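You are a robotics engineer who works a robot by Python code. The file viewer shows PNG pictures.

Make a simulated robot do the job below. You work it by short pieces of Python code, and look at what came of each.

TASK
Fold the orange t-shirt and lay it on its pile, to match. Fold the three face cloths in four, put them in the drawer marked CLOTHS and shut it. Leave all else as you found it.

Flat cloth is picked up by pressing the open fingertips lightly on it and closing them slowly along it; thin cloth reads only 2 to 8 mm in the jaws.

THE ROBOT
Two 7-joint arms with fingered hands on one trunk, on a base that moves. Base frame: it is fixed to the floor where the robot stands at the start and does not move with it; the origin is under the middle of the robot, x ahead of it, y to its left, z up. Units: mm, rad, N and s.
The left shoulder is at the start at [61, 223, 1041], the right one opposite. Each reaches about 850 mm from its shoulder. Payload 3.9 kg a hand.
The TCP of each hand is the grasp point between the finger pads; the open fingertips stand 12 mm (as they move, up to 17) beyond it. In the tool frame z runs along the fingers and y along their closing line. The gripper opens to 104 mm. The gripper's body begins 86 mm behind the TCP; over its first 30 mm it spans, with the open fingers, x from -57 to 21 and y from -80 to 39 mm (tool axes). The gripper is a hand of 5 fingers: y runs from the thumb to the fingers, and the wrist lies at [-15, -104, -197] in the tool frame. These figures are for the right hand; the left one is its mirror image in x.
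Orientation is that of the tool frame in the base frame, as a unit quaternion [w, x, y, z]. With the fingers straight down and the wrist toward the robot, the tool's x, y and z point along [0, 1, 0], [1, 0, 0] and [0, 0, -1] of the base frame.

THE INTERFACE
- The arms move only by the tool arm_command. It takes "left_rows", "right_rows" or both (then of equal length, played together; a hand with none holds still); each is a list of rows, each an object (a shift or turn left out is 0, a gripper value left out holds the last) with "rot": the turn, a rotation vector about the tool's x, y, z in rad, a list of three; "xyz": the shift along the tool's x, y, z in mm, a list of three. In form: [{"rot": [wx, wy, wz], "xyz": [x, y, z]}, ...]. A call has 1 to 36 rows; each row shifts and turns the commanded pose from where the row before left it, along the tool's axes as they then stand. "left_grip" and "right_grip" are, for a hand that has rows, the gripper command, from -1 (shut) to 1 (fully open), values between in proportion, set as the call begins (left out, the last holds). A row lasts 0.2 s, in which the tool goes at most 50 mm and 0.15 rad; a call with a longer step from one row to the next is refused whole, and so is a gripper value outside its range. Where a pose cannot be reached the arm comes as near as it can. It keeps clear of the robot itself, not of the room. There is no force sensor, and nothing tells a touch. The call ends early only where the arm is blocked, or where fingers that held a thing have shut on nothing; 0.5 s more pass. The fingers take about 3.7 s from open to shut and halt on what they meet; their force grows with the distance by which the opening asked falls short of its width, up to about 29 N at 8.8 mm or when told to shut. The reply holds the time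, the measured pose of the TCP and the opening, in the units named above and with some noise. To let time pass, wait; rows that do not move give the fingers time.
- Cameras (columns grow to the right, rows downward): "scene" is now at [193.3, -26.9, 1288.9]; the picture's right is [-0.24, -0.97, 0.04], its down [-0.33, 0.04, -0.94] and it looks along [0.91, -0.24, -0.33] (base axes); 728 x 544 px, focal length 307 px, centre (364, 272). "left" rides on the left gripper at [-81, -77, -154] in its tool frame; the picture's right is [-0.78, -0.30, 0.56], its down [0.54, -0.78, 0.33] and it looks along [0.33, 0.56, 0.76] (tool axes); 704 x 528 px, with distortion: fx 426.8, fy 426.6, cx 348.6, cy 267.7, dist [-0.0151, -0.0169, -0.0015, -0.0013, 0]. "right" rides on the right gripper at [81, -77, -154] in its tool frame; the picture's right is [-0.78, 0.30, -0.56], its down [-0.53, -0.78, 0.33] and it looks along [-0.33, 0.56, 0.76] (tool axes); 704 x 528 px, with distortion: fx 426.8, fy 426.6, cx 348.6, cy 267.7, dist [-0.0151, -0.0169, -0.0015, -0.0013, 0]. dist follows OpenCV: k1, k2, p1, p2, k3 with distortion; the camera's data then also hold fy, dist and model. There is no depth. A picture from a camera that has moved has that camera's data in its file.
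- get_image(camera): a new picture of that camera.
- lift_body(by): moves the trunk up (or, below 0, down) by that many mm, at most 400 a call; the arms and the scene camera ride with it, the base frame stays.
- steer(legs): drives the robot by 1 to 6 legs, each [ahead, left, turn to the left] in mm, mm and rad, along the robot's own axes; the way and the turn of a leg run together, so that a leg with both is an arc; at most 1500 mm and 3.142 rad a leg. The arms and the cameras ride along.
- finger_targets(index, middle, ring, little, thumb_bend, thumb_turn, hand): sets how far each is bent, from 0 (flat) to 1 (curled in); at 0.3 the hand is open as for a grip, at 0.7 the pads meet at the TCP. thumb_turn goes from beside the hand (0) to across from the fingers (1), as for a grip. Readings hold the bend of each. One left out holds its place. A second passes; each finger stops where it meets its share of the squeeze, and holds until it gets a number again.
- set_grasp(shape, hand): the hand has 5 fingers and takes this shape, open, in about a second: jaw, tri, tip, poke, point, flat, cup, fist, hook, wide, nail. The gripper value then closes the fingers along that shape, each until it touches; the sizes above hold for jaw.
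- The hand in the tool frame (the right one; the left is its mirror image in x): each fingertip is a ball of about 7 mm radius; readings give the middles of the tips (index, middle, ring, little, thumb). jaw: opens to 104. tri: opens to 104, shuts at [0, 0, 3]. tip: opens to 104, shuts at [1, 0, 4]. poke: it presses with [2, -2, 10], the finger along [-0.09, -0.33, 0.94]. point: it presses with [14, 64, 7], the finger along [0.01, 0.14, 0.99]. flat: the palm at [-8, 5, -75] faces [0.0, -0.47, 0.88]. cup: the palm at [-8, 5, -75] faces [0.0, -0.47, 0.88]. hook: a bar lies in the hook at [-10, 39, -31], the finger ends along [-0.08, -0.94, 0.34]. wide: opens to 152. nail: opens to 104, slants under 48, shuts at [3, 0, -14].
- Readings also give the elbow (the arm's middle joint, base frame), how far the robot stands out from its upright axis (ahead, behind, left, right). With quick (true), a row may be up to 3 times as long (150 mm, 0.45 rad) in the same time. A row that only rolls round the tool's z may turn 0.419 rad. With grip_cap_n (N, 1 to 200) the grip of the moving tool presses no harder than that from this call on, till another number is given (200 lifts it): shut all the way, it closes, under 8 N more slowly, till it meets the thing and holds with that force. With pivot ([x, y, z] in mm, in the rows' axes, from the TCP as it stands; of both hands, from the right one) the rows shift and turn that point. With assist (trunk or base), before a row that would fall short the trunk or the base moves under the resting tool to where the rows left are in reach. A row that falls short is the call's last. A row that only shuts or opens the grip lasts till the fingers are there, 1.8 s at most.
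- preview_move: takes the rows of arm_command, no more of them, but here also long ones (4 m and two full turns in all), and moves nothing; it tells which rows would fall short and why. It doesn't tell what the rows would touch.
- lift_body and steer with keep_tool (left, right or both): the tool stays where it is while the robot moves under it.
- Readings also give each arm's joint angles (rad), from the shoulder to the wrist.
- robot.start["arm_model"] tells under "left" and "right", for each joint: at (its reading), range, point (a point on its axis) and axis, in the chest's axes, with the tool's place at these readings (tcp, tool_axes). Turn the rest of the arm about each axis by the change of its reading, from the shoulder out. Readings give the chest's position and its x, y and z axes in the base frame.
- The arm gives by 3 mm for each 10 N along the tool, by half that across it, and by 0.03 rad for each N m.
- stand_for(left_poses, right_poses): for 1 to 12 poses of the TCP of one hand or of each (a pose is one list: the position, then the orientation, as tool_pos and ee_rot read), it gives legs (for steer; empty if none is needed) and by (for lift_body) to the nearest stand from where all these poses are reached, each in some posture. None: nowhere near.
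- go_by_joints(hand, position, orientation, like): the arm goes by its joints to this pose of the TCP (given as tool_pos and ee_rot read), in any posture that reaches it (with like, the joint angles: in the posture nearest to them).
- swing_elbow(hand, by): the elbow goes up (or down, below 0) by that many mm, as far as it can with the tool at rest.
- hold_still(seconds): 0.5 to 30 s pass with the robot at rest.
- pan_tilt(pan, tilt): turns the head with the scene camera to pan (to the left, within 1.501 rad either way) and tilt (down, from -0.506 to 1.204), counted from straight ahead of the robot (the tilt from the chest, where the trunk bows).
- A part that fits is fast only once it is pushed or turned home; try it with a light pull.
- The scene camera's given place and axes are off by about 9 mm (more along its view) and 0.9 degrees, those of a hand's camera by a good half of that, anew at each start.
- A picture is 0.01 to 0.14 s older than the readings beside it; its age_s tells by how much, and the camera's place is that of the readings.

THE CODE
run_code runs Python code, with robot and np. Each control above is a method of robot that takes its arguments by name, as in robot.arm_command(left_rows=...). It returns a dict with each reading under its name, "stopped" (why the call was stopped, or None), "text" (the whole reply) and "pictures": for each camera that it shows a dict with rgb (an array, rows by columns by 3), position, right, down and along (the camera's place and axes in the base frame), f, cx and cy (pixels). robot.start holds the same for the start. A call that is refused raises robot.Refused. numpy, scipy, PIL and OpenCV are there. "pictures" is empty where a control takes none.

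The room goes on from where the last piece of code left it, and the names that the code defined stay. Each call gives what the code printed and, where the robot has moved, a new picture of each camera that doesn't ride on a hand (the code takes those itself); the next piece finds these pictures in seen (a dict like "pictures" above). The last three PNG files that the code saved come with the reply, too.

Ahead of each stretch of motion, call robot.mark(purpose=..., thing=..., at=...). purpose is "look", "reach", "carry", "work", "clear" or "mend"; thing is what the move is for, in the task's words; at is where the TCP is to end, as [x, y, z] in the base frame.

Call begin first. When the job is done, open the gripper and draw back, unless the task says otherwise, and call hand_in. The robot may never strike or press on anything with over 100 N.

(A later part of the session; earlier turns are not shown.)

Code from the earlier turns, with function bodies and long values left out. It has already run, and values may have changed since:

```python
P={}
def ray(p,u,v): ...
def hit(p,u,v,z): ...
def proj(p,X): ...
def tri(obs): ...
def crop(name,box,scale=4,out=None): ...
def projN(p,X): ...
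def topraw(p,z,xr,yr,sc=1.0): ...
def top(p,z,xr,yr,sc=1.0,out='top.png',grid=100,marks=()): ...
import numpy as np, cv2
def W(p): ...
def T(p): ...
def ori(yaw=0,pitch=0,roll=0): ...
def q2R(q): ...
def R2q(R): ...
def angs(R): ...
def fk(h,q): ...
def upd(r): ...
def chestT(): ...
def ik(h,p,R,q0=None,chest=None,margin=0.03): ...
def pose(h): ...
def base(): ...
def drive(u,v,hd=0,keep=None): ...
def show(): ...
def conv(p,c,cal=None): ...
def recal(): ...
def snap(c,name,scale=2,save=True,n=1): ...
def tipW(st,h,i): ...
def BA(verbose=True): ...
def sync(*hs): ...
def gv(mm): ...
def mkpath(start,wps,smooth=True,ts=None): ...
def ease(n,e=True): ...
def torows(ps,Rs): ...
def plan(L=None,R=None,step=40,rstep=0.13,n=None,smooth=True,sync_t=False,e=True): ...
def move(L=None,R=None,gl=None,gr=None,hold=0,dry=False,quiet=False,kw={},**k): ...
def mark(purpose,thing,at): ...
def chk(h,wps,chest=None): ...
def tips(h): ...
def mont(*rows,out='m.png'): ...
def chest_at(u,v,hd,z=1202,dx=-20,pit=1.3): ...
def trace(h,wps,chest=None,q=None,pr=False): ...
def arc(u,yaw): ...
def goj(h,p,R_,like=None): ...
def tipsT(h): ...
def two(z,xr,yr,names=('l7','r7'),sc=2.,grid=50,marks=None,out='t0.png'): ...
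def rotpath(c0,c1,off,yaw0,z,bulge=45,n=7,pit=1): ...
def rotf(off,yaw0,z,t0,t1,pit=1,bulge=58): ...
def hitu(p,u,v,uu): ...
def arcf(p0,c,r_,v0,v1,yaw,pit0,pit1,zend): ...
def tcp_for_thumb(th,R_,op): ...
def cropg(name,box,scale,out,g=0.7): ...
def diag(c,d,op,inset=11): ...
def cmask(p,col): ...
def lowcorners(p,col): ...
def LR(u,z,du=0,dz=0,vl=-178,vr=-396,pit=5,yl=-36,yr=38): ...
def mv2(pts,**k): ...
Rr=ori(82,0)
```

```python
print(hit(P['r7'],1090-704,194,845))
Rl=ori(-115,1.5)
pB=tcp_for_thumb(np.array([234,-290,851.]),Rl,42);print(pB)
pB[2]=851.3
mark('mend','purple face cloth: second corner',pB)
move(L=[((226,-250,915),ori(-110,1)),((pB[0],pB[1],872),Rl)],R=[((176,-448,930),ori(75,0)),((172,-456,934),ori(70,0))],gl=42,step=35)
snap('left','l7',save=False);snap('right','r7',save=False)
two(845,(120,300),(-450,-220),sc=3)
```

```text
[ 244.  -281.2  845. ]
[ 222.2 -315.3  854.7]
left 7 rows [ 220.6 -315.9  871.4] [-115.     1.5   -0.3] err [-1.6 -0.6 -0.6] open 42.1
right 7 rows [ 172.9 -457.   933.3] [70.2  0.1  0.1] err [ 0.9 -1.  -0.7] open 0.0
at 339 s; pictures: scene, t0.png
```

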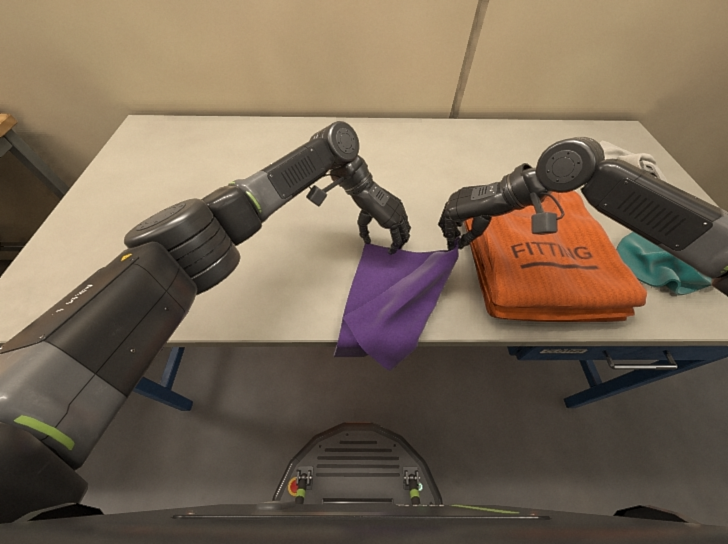

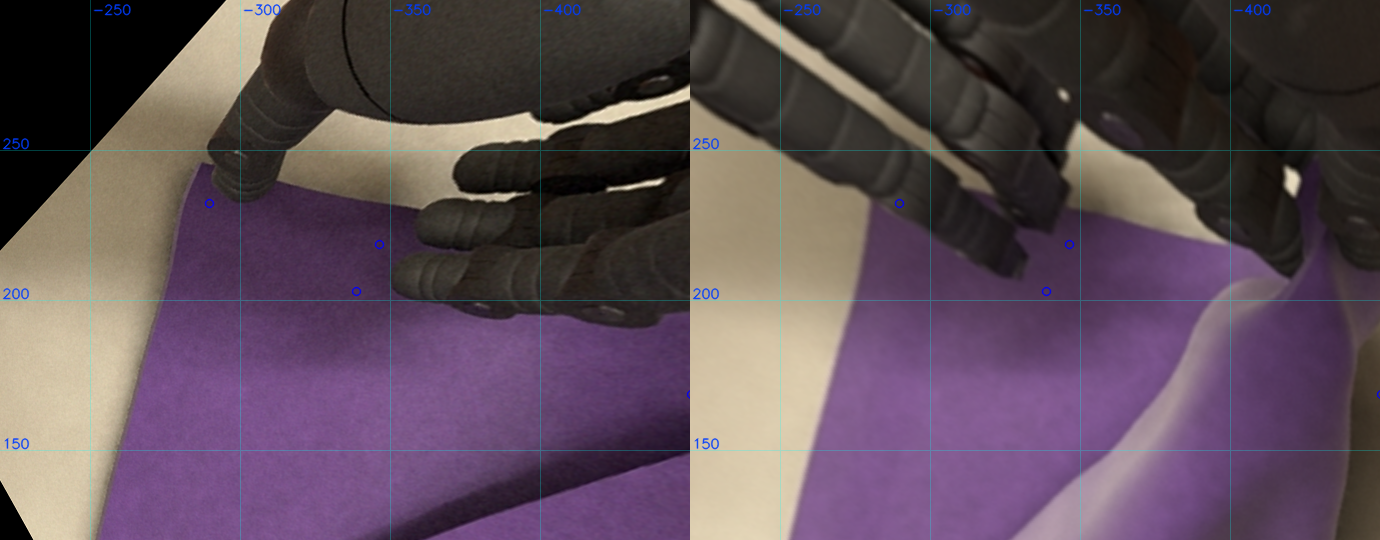

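```python
move(L=[((pB[0]+0.5,pB[1]-1,851.3),Rl)],step=15)
d=np.array([np.cos(np.radians(-115)),np.sin(np.radians(-115)),0])
move(L=[(pB+np.array([.5,-1,0])+d*14,Rl)],gl=0,n=7,e=False,hold=3)
def pair(c,ang,sp,z,Rl,Rr):
    # ang: direction from left hand to right hand (deg)
    d=np.array([np.cos(np.radians(ang)),np.sin(np.radians(ang))])
    c=np.array(c,float)
    return ((*(c-d*sp/2),z),Rl),((*(c+d*sp/2),z),Rr)
def mvp(pts,**kk):
    return move(L=[p[0] for p in pts],R=[p[1] for p in pts],**kk)
up=[(((216,-280,915),ori(-110,3)),((182,-450,945),ori(65,3))),
    pair((205,-320),-85,195,1010,ori(-100,10),ori(55,10)),
    pair((210,-220),-50,200,1100,ori(-85,15),ori(30,15)),
    pair((210,-120),0,205,1150,ori(-70,15),ori(0,15))]
print(chk('left',[p[0] for p in up]),chk('right',[p[1] for p in up]))
r=mvp(up,dry=True)
```

```text
left 2 rows [ 221.4 -317.4  854.5] [-115.     1.5   -0.2] err [-1.3 -1.1  3.2] open 42.3
left 10 rows [ 216.1 -330.7  854.4] [-115.     1.5   -0.2] err [-0.6 -1.7  3.1] open 0.0
left [ 216 -280  915] [-110.    3.    0.] e 0.0 0.000 [1.23, 0.21, -1.15, 0.97, 1.76, -1.41, -1.28]
left [ 196.5 -222.9 1010. ] [-100.   10.    0.] e 0.0 0.000 [1.25, 0.48, -1.03, 1.33, 1.86, -1.4, -1.0]
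left [ 145.7 -143.4 1100. ] [-85.  15.   0.] e 0.0 0.000 [1.24, 0.85, -0.88, 1.73, 1.96, -1.3, -0.67]
left [ 107.5 -120.  1150. ] [-70.  15.   0.] e 0.0 0.000 [1.3, 1.03, -0.82, 1.98, 1.89, -1.21, -0.29]
right [ 182 -450  945] [65.  3. -0.] e 0.0 0.000 [1.2, 0.93, -1.25, 1.72, 1.65, -0.97, -0.49]
right [ 213.5 -417.1 1010. ] [55. 10.  0.] e 0.0 0.000 [1.28, 0.89, -1.2, 1.75, 1.55, -0.92, -0.19]
right [ 274.3 -296.6 1100. ] [30. 15.  0.] e 0.0 0.000 [1.45, 0.49, -1.18, 1.67, 0.96, -1.14, 0.63]
right [ 312.5 -120.  1150. ] [ 0. 15.  0.] e 0.0 0.000 [1.7, -0.25, -1.32, 0.9, 0.69, -1.41, 1.12]
None None
15 rows; every row is in reach
left fingertips at the last pose, as now bent (base frame): [[839.0, -228.0, 1147.0], [855.0, -222.0, 1147.0], [871.0, -218.0, 1149.0], [886.0, -212.0, 1162.0], [842.0, -213.0, 1144.0]]
right fingertips at the last pose, as now bent (base frame): [[1057.0, -244.0, 1147.0], [1054.0, -264.0, 1148.0], [1047.0, -276.0, 1149.0], [1044.0, -292.0, 1162.0], [1042.0, -251.0, 1144.0]]
at 343 s; pictures: scene
```

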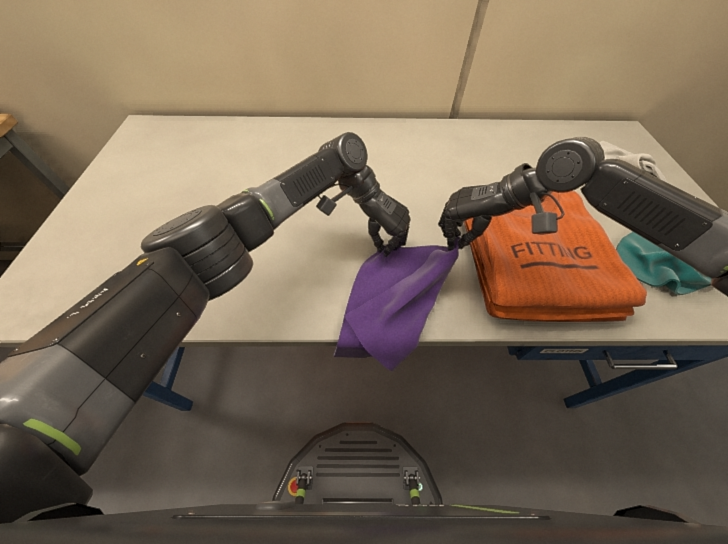

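```python
mark('mend','purple face cloth: hang it out flat',(107,-120,1150))
mvp(up,step=35)
snap('left','l7',save=False);snap('right','r7',save=False);snap('scene','s7',save=True)
mont(('l7','r7'))
```

```text
left 17 rows [ 109.5 -118.5 1150.4] [-69.5  15.1   0.2] err [2.  1.5 0.4] open 0.0
right 17 rows [ 310.8 -118.1 1149.8] [ 0.1 14.6 -0.2] err [-1.7  1.9 -0.2] open 0.0
at 348 s; pictures: scene, s7.png, m.png
```

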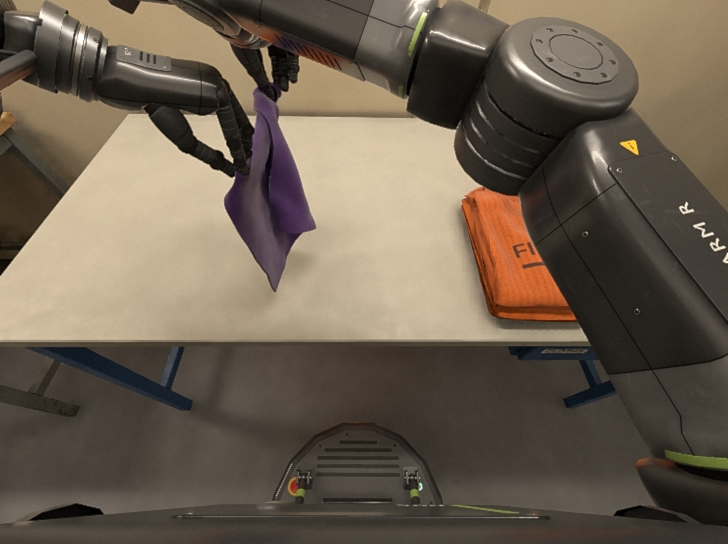

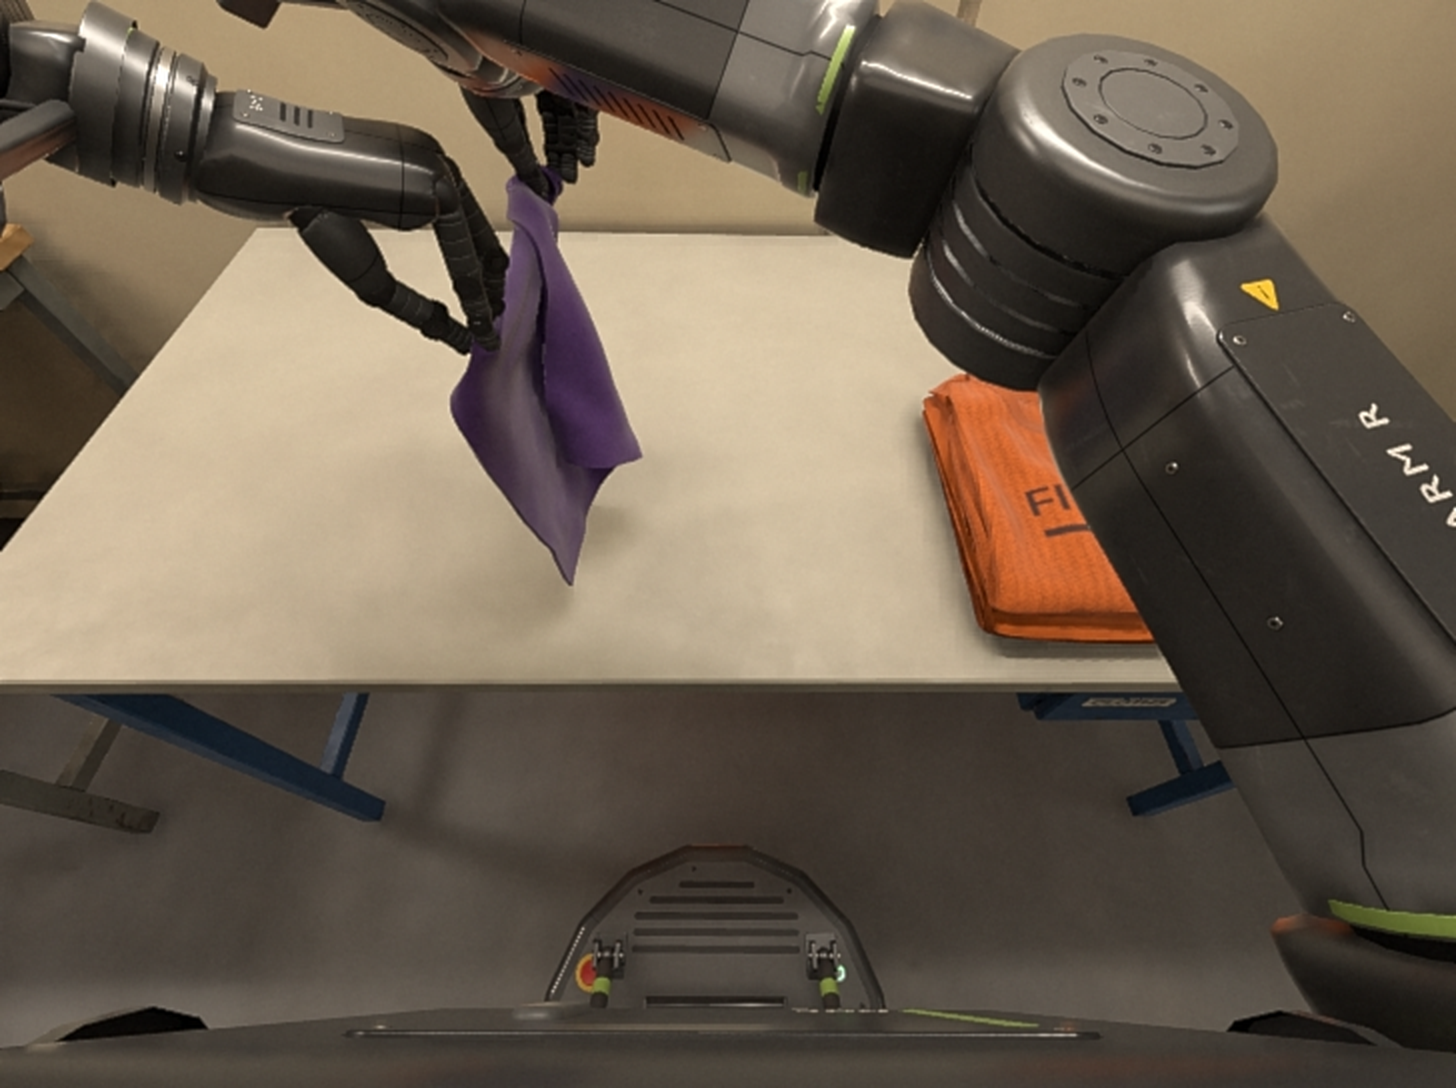

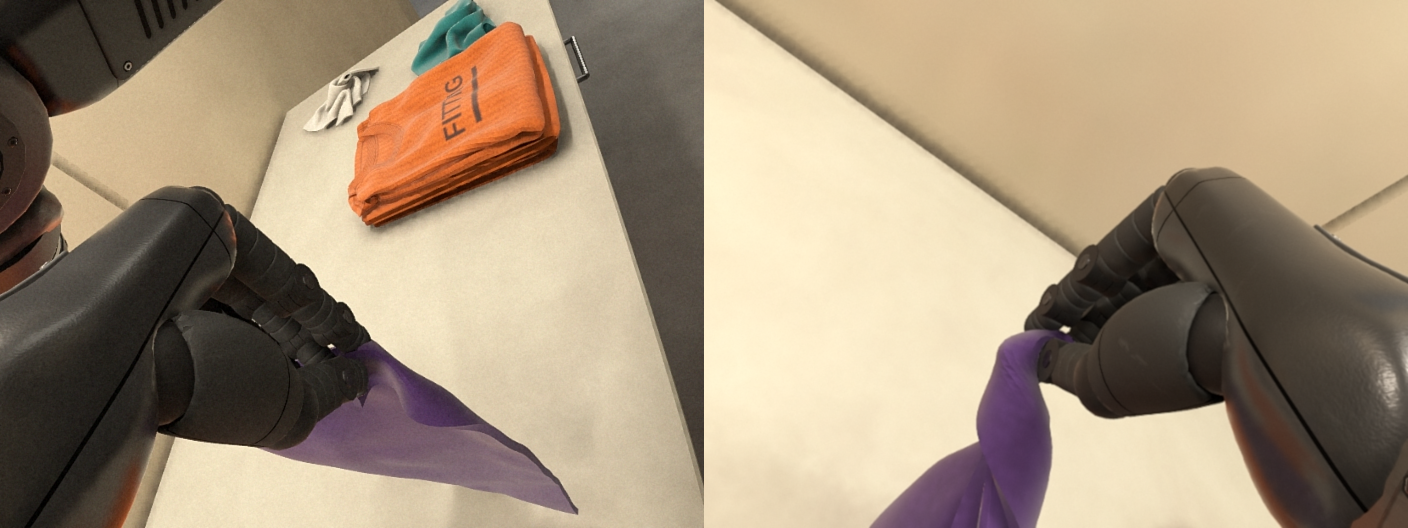

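```python
snap('scene','s7',save=False,n=4)
crop('s7',(200,60,340,310),5,'c1.png')
snap('right','r7',save=False,n=3)
crop('r7',(140,280,440,528),4,'c2.png')
print(tri([(P['s7'],276,292),(P['l7'],577,512)]))
for z in (860,880,900): print(hit(P['s7'],316,228,z),hit(P['s7'],297,234,z))
```

```text
(array([  98.1, -102.2,  862.1]), [2.883950920316616, 2.883950920316654])
[ 274.7 -167.4  860. ] [ 255.6 -125.9  860. ]
[ 256.4 -171.2  880. ] [ 238.  -131.2  880. ]
[ 238.1 -175.   900. ] [ 220.4 -136.6  900. ]
at 351 s; pictures: c1.png, c2.png
```

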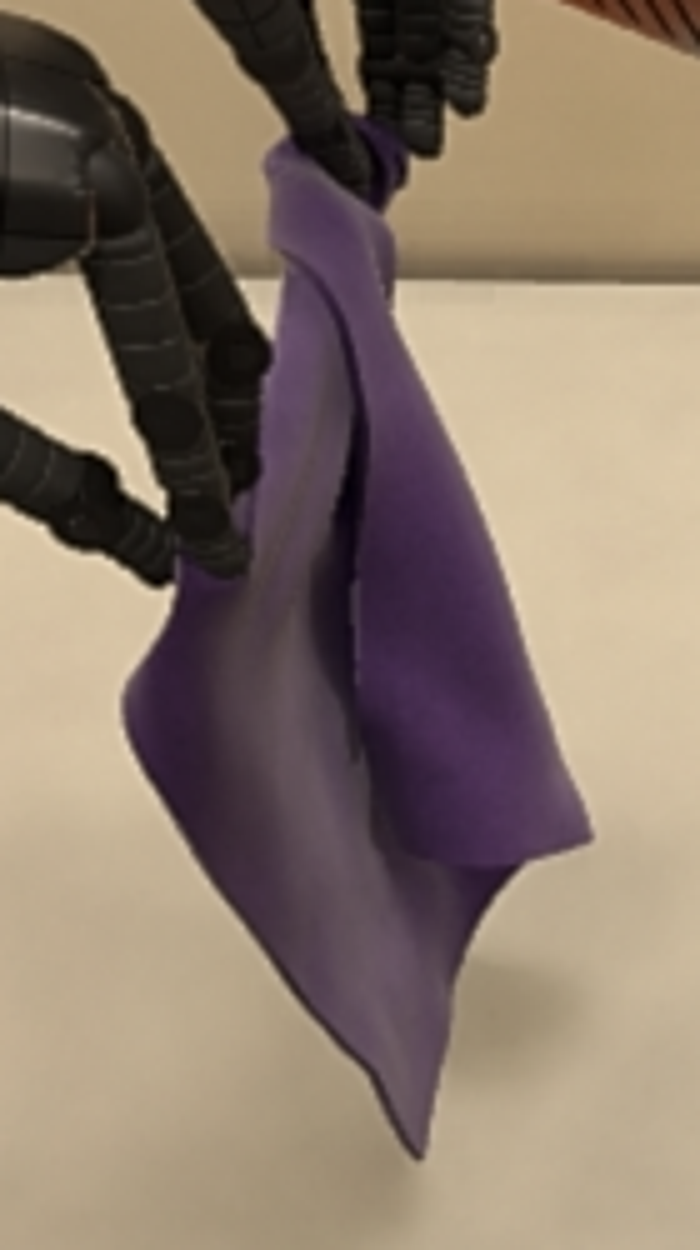

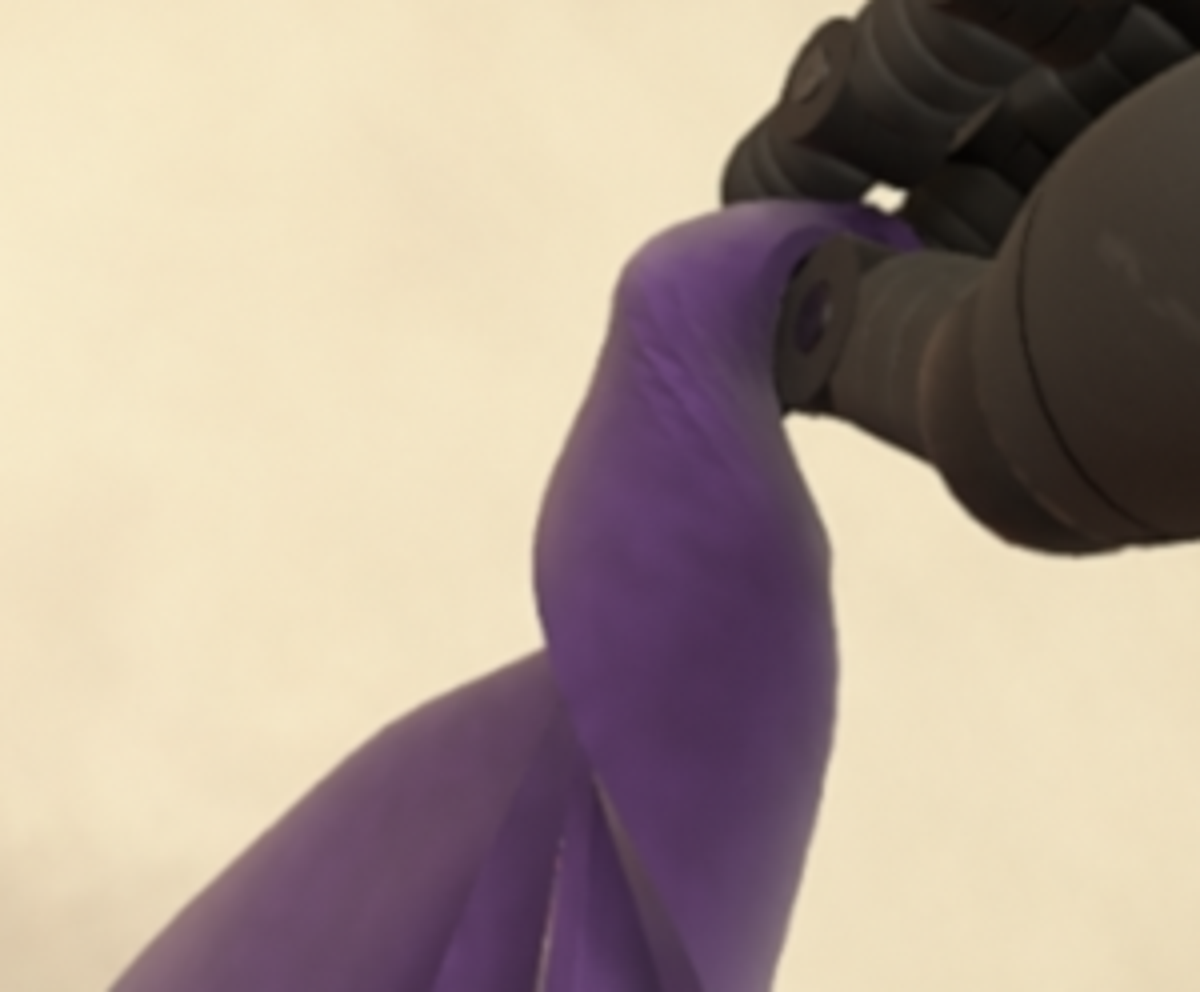

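```python
bk=[pair((205,-170),-45,205,1155,ori(-78,15),ori(50,15)),
    pair((200,-220),-90,212,1160,ori(-90,15),ori(95,12))]
chk('left',[p[0] for p in bk]);chk('right',[p[1] for p in bk])
mvp(bk,step=35)
snap('left','l7',save=False);snap('right','r7',save=False);snap('scene','s7',save=False,n=3)
mont(('l7','r7'))
crop('s7',(200,60,480,330),4,'c1.png')
```

```text
left [ 132.5  -97.5 1155. ] [-78.  15.  -0.] e 0.0 0.000 [1.35, 0.98, -0.86, 1.78, 2.02, -1.32, -0.54]
left [ 200. -114. 1160.] [-90.  15.  -0.] e 0.0 0.000 [1.45, 0.7, -0.9, 1.33, 2.05, -1.54, -0.85]
right [ 277.5 -242.5 1155. ] [50. 15.  0.] e 0.0 0.000 [1.56, 0.37, -1.14, 1.41, 1.34, -1.08, 0.14]
right [ 200. -326. 1160.] [95. 12.  0.] e 0.0 0.000 [1.45, 0.44, -0.86, 1.28, 1.89, -1.56, -0.77]
left 15 rows [ 198.6 -116.3 1159.1] [-90.2  15.3  -0.2] err [-1.4 -2.3 -0.9] open 0.0
right 15 rows [ 201.6 -322.7 1160.6] [94.8 12.2 -0.2] err [1.6 3.3 0.6] open 0.0
at 355 s; pictures: scene, m.png, c1.png
```

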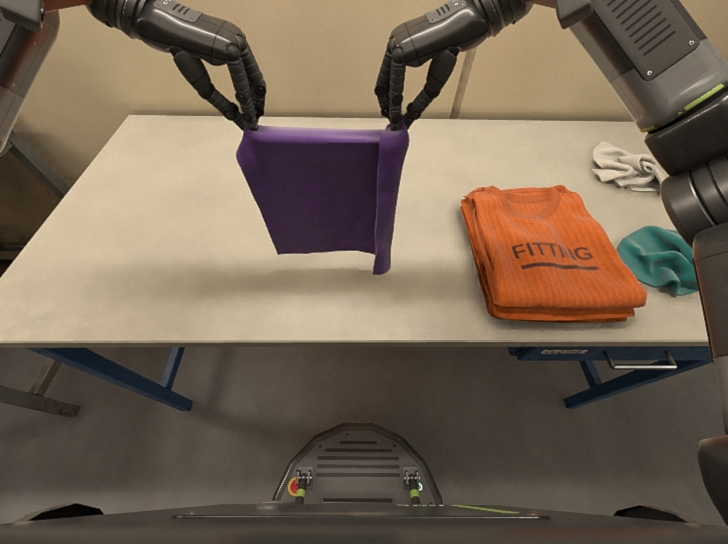

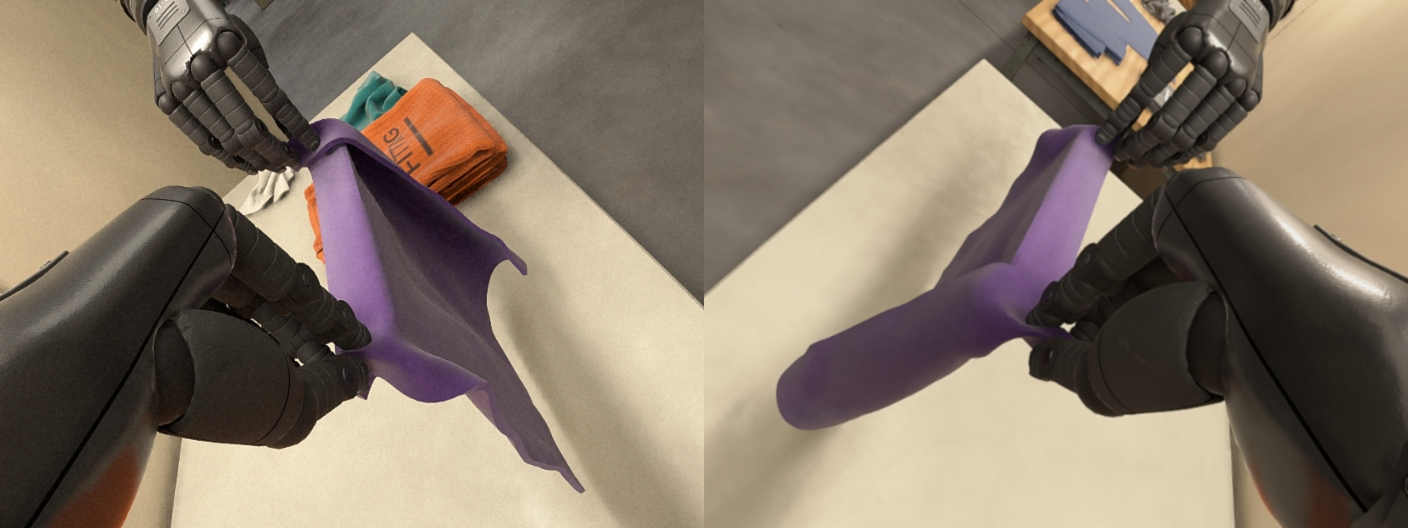

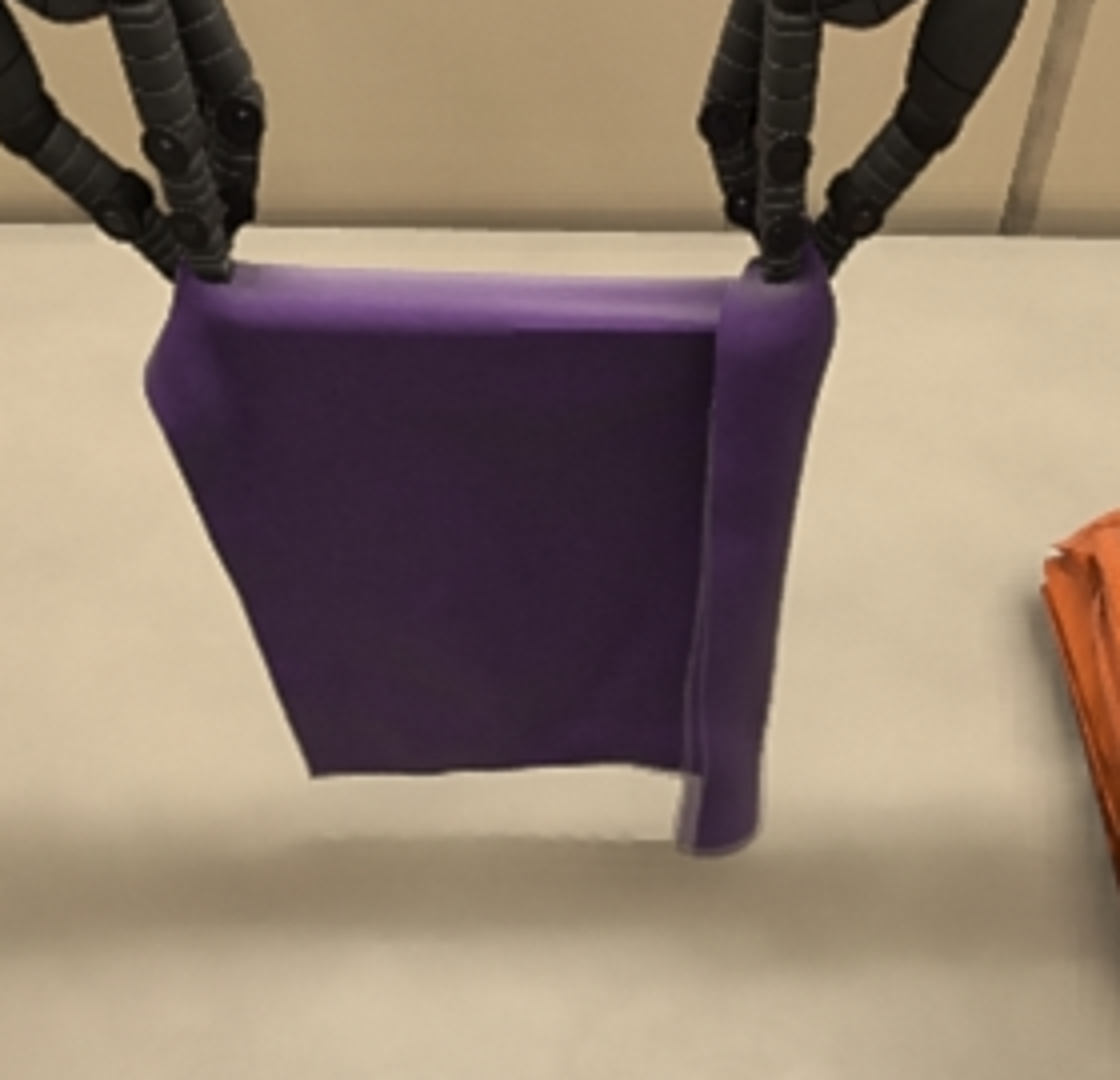

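```python
lay=[pair((203,-120),-135,206,1160,ori(-105,10),ori(85,12)),
     pair((205,-20),-180,206,1152,ori(-112,5),ori(70,10)),]
lay2=[pair((205,-50),-180,206,1118,ori(-112,3),ori(70,8)),
      pair((205,-190),-180,206,985,ori(-108,-3),ori(72,5)),
      pair((205,-320),-180,206,868,ori(-102,-8),ori(75,5))]
chk('left',[p[0] for p in lay+lay2]);chk('right',[p[1] for p in lay+lay2])
r=mvp(lay+lay2,dry=True,step=45)
```

```text
left [ 275.8  -47.2 1160. ] [-105.   10.    0.] e 3.8 0.009 [1.84, 0.27, -2.05, 0.15, 2.83, -1.98, -1.72]
left [ 308.  -20. 1152.] [-112.    5.    0.] e 32.7 0.074 [1.85, 0.26, -2.18, 0.14, 2.83, -1.98, -1.88]
left [ 308.  -50. 1118.] [-112.    3.    0.] e 22.6 0.051 [1.8, 0.21, -2.17, 0.13, 2.81, -1.93, -1.88]
left [ 308. -190.  985.] [-108.   -3.    0.] e 3.9 0.010 [1.6, -0.04, -2.16, 0.13, 2.74, -1.6, -1.75]
left [ 308. -320.  868.] [-102.   -8.    0.] e 22.1 0.054 [1.43, -0.26, -2.2, 0.13, 2.66, -1.24, -1.55]
right [ 130.2 -192.8 1160. ] [85. 12.  0.] e 0.0 0.000 [1.58, 0.36, -1.15, 1.62, 1.77, -1.15, -0.23]
right [ 102.  -20. 1152.] [70. 10.  0.] e 0.0 0.000 [1.75, -0.09, -1.35, 1.41, 1.43, -1.02, 0.35]
right [ 102.  -50. 1118.] [70.  8.  0.] e 0.0 0.000 [1.7, -0.0, -1.39, 1.52, 1.41, -1.01, 0.37]
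right [ 102. -190.  985.] [72.  5.  0.] e 0.0 0.000 [1.48, 0.41, -1.53, 1.86, 1.3, -0.87, 0.25]
right [ 102. -320.  868.] [75.  5.  0.] e 0.0 0.000 [1.26, 0.76, -1.64, 1.89, 1.4, -0.65, -0.23]
24 rows; left hand would fall short: row 5, 6, 7, 21, 22, 23, 24 (row 5: joint 6 at its end (1 is at the shoulder); short by 6.0 mm and 0.017 rad; the last pose is in reach with the trunk moved by -100.0 mm; with assist the robot looks for a place from which the rows are in reach)
left fingertips at the last pose, as now bent (base frame): [[1012.0, -447.0, 863.0], [1031.0, -449.0, 864.0], [1045.0, -455.0, 867.0], [1059.0, -462.0, 880.0], [1024.0, -437.0, 866.0]]
right fingertips at the last pose, as now bent (base frame): [[813.0, -415.0, 864.0], [831.0, -423.0, 865.0], [841.0, -433.0, 867.0], [857.0, -437.0, 880.0], [815.0, -431.0, 863.0]]
at 355 s; pictures: scene
```

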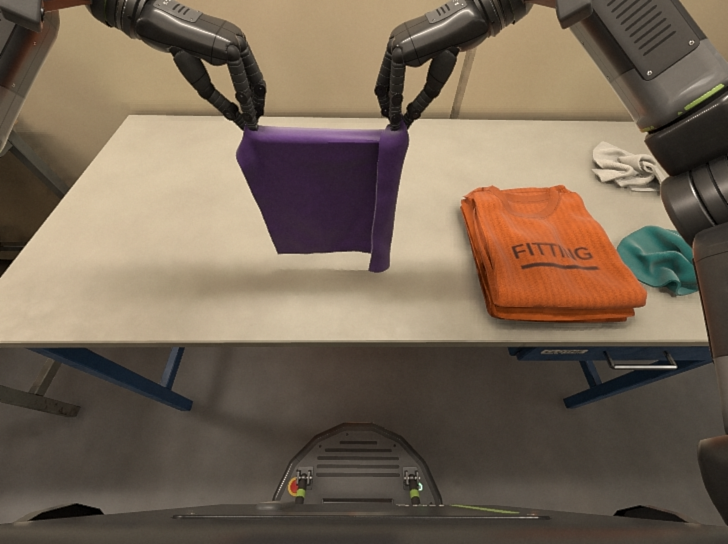

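```python
lay=[pair((185,-130),-135,206,1158,ori(-92,12),ori(85,12)),
     pair((172,-35),-178,206,1150,ori(-95,8),ori(70,10)),]
lay2=[pair((172,-62),-180,206,1118,ori(-96,6),ori(70,8)),
      pair((172,-200),-180,206,985,ori(-96,0),ori(72,5)),
      pair((172,-330),-180,206,868,ori(-95,-5),ori(75,5))]
chk('left',[p[0] for p in lay+lay2]);chk('right',[p[1] for p in lay+lay2])
r=mvp(lay+lay2,dry=True,step=45)
```

```text
left [ 257.8  -57.2 1158. ] [-92.  12.   0.] e 0.0 0.000 [1.57, 0.57, -0.94, 0.85, 1.98, -1.76, -1.15]
left [ 274.9  -31.4 1150. ] [-95.   8.   0.] e 0.0 0.000 [1.66, 0.48, -1.01, 0.57, 1.91, -1.87, -1.35]
left [ 275.  -62. 1118.] [-96.   6.   0.] e 0.0 0.000 [1.58, 0.48, -1.02, 0.71, 1.9, -1.78, -1.3]
left [ 275. -200.  985.] [-96.  -0.   0.] e 0.0 0.000 [1.38, 0.3, -1.12, 0.88, 1.76, -1.46, -1.16]
left [ 275. -330.  868.] [-95.  -5.   0.] e 0.0 0.000 [1.31, -0.15, -1.23, 0.37, 1.65, -1.25, -1.28]
right [ 112.2 -202.8 1158. ] [85. 12.  0.] e 0.0 0.000 [1.57, 0.41, -1.14, 1.71, 1.76, -1.15, -0.18]
right [  69.1  -38.6 1150. ] [70. 10.  0.] e 0.0 0.000 [1.83, -0.01, -1.44, 1.59, 1.46, -0.95, 0.5]
right [  69.  -62. 1118.] [70.  8.  0.] e 0.0 0.000 [1.79, 0.05, -1.48, 1.67, 1.43, -0.94, 0.51]
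right [  69. -200.  985.] [72.  5.  0.] e 0.0 0.000 [1.58, 0.45, -1.66, 2.0, 1.25, -0.79, 0.41]
right [  69. -330.  868.] [75.  5.  0.] e 0.0 0.000 [1.4, 0.81, -1.85, 2.02, 1.32, -0.53, -0.07]
23 rows; every row is in reach
left fingertips at the last pose, as now bent (base frame): [[978.0, -454.0, 864.0], [998.0, -454.0, 864.0], [1012.0, -457.0, 867.0], [1027.0, -463.0, 880.0], [989.0, -443.0, 866.0]]
right fingertips at the last pose, as now bent (base frame): [[779.0, -421.0, 864.0], [798.0, -429.0, 865.0], [808.0, -439.0, 867.0], [823.0, -443.0, 880.0], [782.0, -437.0, 863.0]]
at 355 s; pictures: scene
```

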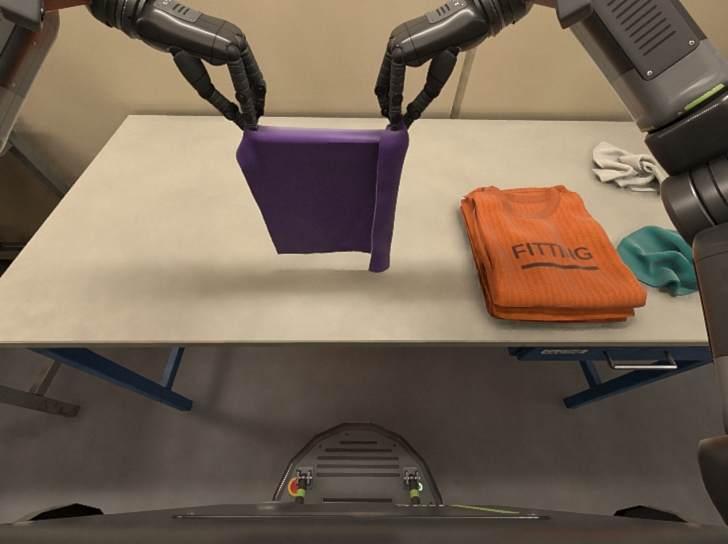

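```python
mark('mend','purple face cloth: lay it flat',(275,-330,868))
mvp(lay+lay2,step=38)
snap('left','l7',save=False);snap('right','r7',save=False);snap('scene','s7',save=False,n=3)
mont(('l7','r7'))
top(P['s7'],845,(-30,380),(-420,30),sc=2.0,out='t1.png',grid=50)
```

```text
left 28 rows [ 273.7 -330.6  866.5] [-94.9  -5.1   0.2] err [-1.3 -0.6 -1.5] open 0.0
right 28 rows [  70.1 -331.2  867.4] [74.9  5.2 -0.2] err [ 1.1 -1.2 -0.6] open 0.0
at 362 s; pictures: scene, m.png, t1.png
```

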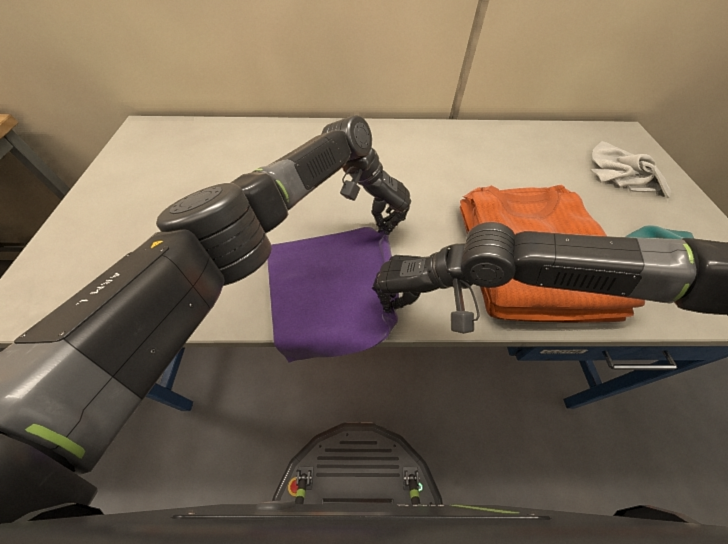

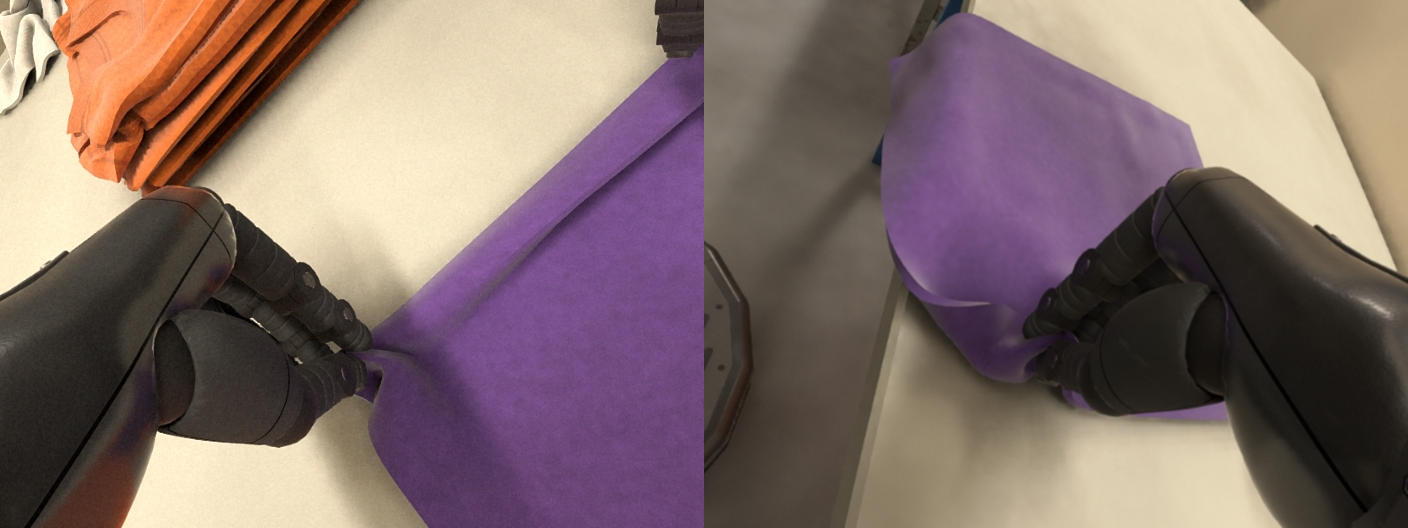

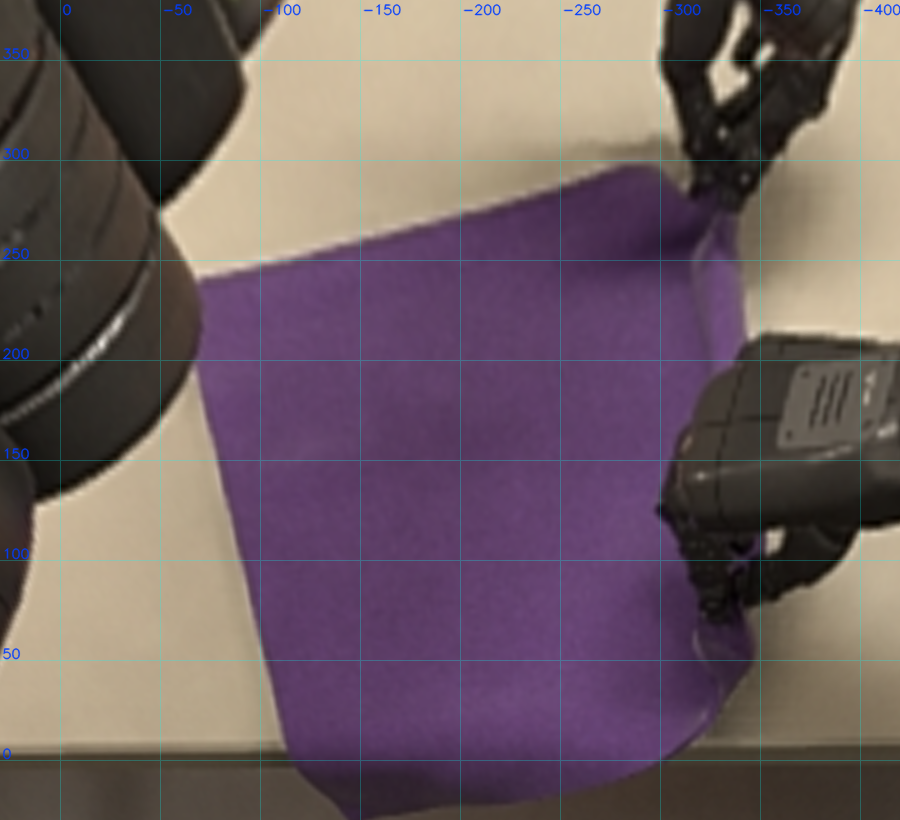

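```python
mark('clear','purple face cloth',(200,-180,950))
move(L=[((275,-333,864),ori(-95,-2))],R=[((66,-336,864),ori(75,2))],gl=44,gr=44,n=5,e=False)
mark('reach','purple face cloth: middle of both side edges',(100,-110,900))
move(L=[((275,-325,915),ori(-90,0)),((215,-200,945),ori(-45,2)),((110,-90,930),ori(8,2))],
     R=[((62,-345,915),ori(72,0)),((85,-400,945),ori(42,2)),((135,-385,930),ori(12,2))],step=45)
snap('left','l7',save=False);snap('right','r7',save=False);snap('scene','s7',save=False,n=3)
mont(('l7','r7'))
two(845,(-30,380),(-420,-20),sc=1.7)
```

```text
left 5 rows [ 274.6 -333.4  863. ] [-94.9  -2.3  -0. ] err [-0.4 -0.4 -1. ] open 44.2
right 5 rows [  67.2 -336.4  864.1] [74.8  2.1 -0.1] err [ 1.2 -0.4  0.1] open 43.9
left 17 rows [109.  -89.7 929.5] [ 7.9  2.2 -0.3] err [-1.   0.3 -0.5] open 44.2
right 17 rows [ 135.4 -385.2  929.5] [12.   2.   0.3] err [ 0.4 -0.2 -0.5] open 43.8
at 368 s; pictures: scene, m.png, t0.png
```

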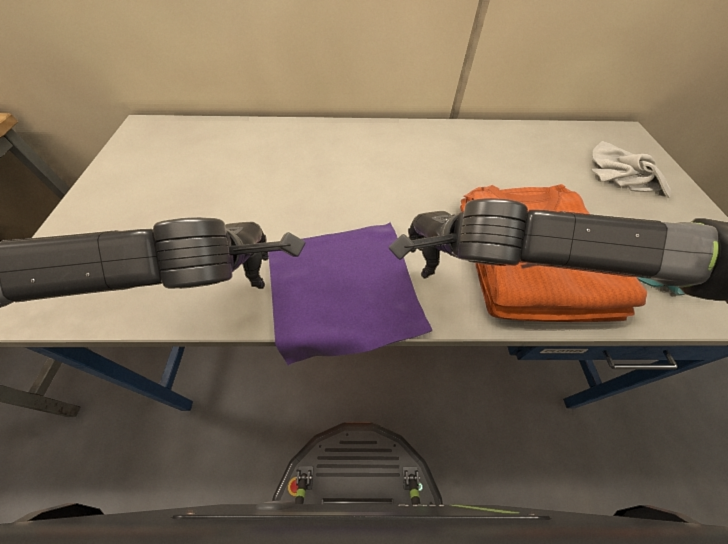

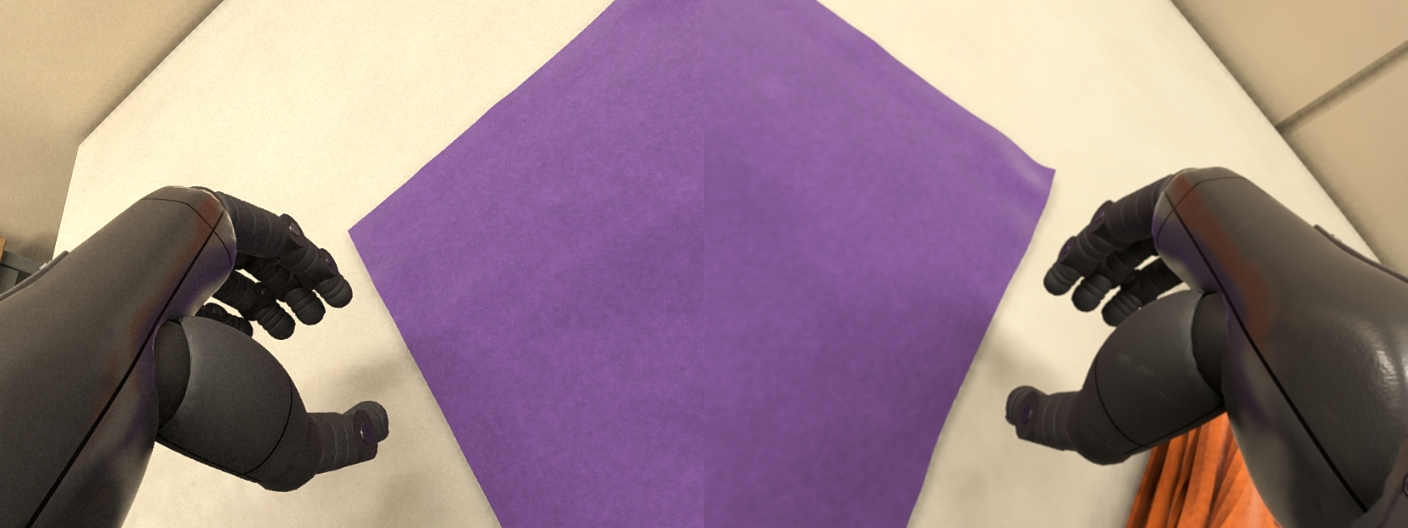

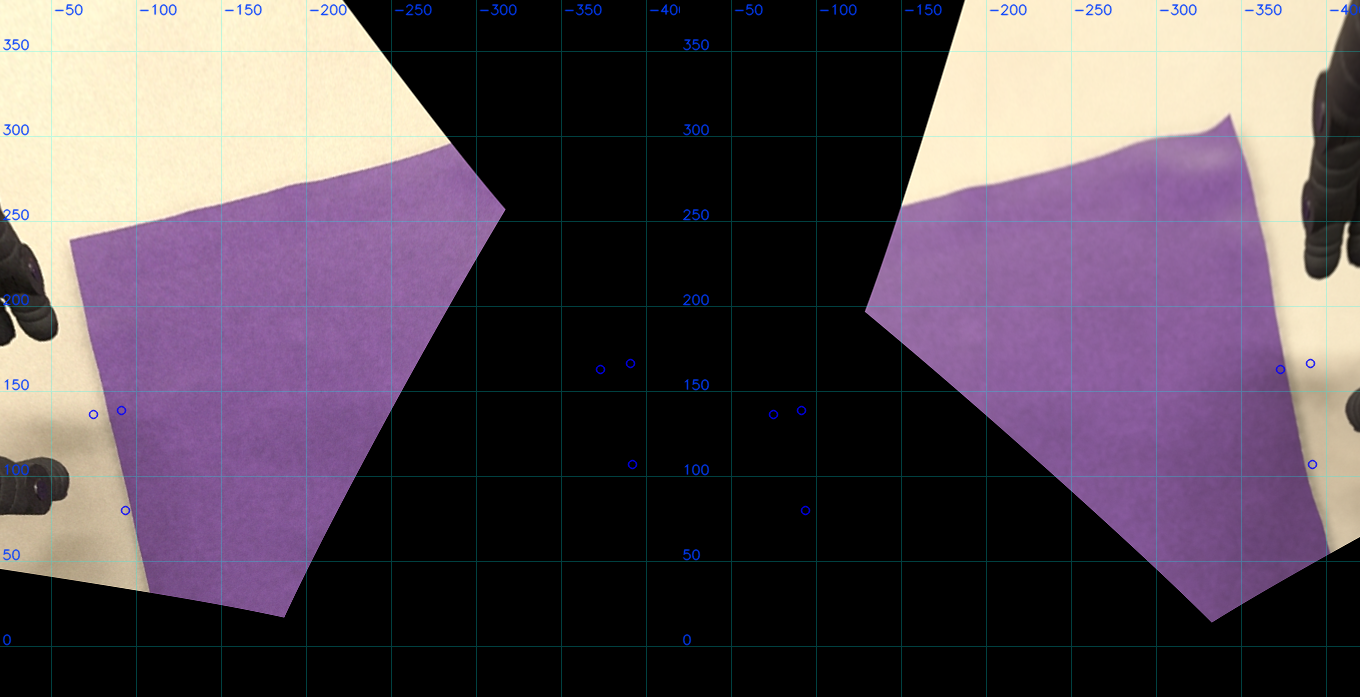

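```python
c1=hit(P['l7'],348.5,231,845.5);c2=hit(P['s7'],432,330,845.5);c3=hit(P['r7'],1055-704,170,849);print(c1,c2,c3)
a=np.radians(13.2);e1=np.array([np.cos(a),np.sin(a),0]);e2=np.array([np.sin(a),-np.cos(a),0])
pl=c1-e1*(145.5+2.5)+e2*24; pr=(c2+c3)/2-e1*2.5-e2*24
pl[2]=pr[2]=851.3;print(pl,pr)
Rm=ori(13,1.5)
up_=np.array([0,0,1.])
move(L=[(pl+up_*22,Rm),(pl,Rm)],R=[(pr+up_*22,Rm),(pr,Rm)],step=22)
move(L=[(pl,Rm)],R=[(pr,Rm)],gl=0,gr=0,n=7,e=False,hold=3)
mark('work','purple face cloth: first fold',(235,-128,868))
sp=np.linalg.norm(pl-pr);print(sp)
cc=(pl+pr)[:2]/2
mvp([pair(cc,-76.8,sp,900,Rm,Rm),pair((105,-243),-84,sp,975,ori(6,0),ori(6,0)),pair((82,-250),-90,sp,1018,ori(0,-3),ori(0,-3))],step=28)
snap('left','l7',save=False);snap('right','r7',save=False);snap('scene','s7',save=False,n=2)
mont(('l7','r7'))
crop('s7',(220,160,500,380),4,'c1.png')
```

```text
[237.4 -61.9 845.5] [  29.5 -411.1  845.5] [ 307.5 -343.   849. ]
[  98.8 -119.   851.3] [ 160.6 -354.2  851.3]
left 6 rows [  98.3 -119.3  854.3] [12.8  1.8 -0.3] err [-0.5 -0.3  3. ] open 44.5
right 6 rows [ 160.9 -353.5  854.9] [12.9  1.7  0.2] err [0.3 0.7 3.6] open 44.2
left 10 rows [  99.3 -120.   855.1] [12.8  2.  -0.3] err [ 0.5 -0.9  3.8] open 0.0
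right 10 rows [ 161.8 -354.   855.2] [12.8  1.9  0.1] err [1.2 0.2 3.9] open 0.0
243.1769673656065
left 9 rows [  80.5 -128.  1017.7] [-0.1 -3.1  0.3] err [-1.5  0.4 -0.3] open 0.0
right 9 rows [  82.9 -372.5 1018.1] [-0.1 -2.8 -0.1] err [ 0.9 -0.9  0.1] open 0.0
at 378 s; pictures: scene, m.png, c1.png
```

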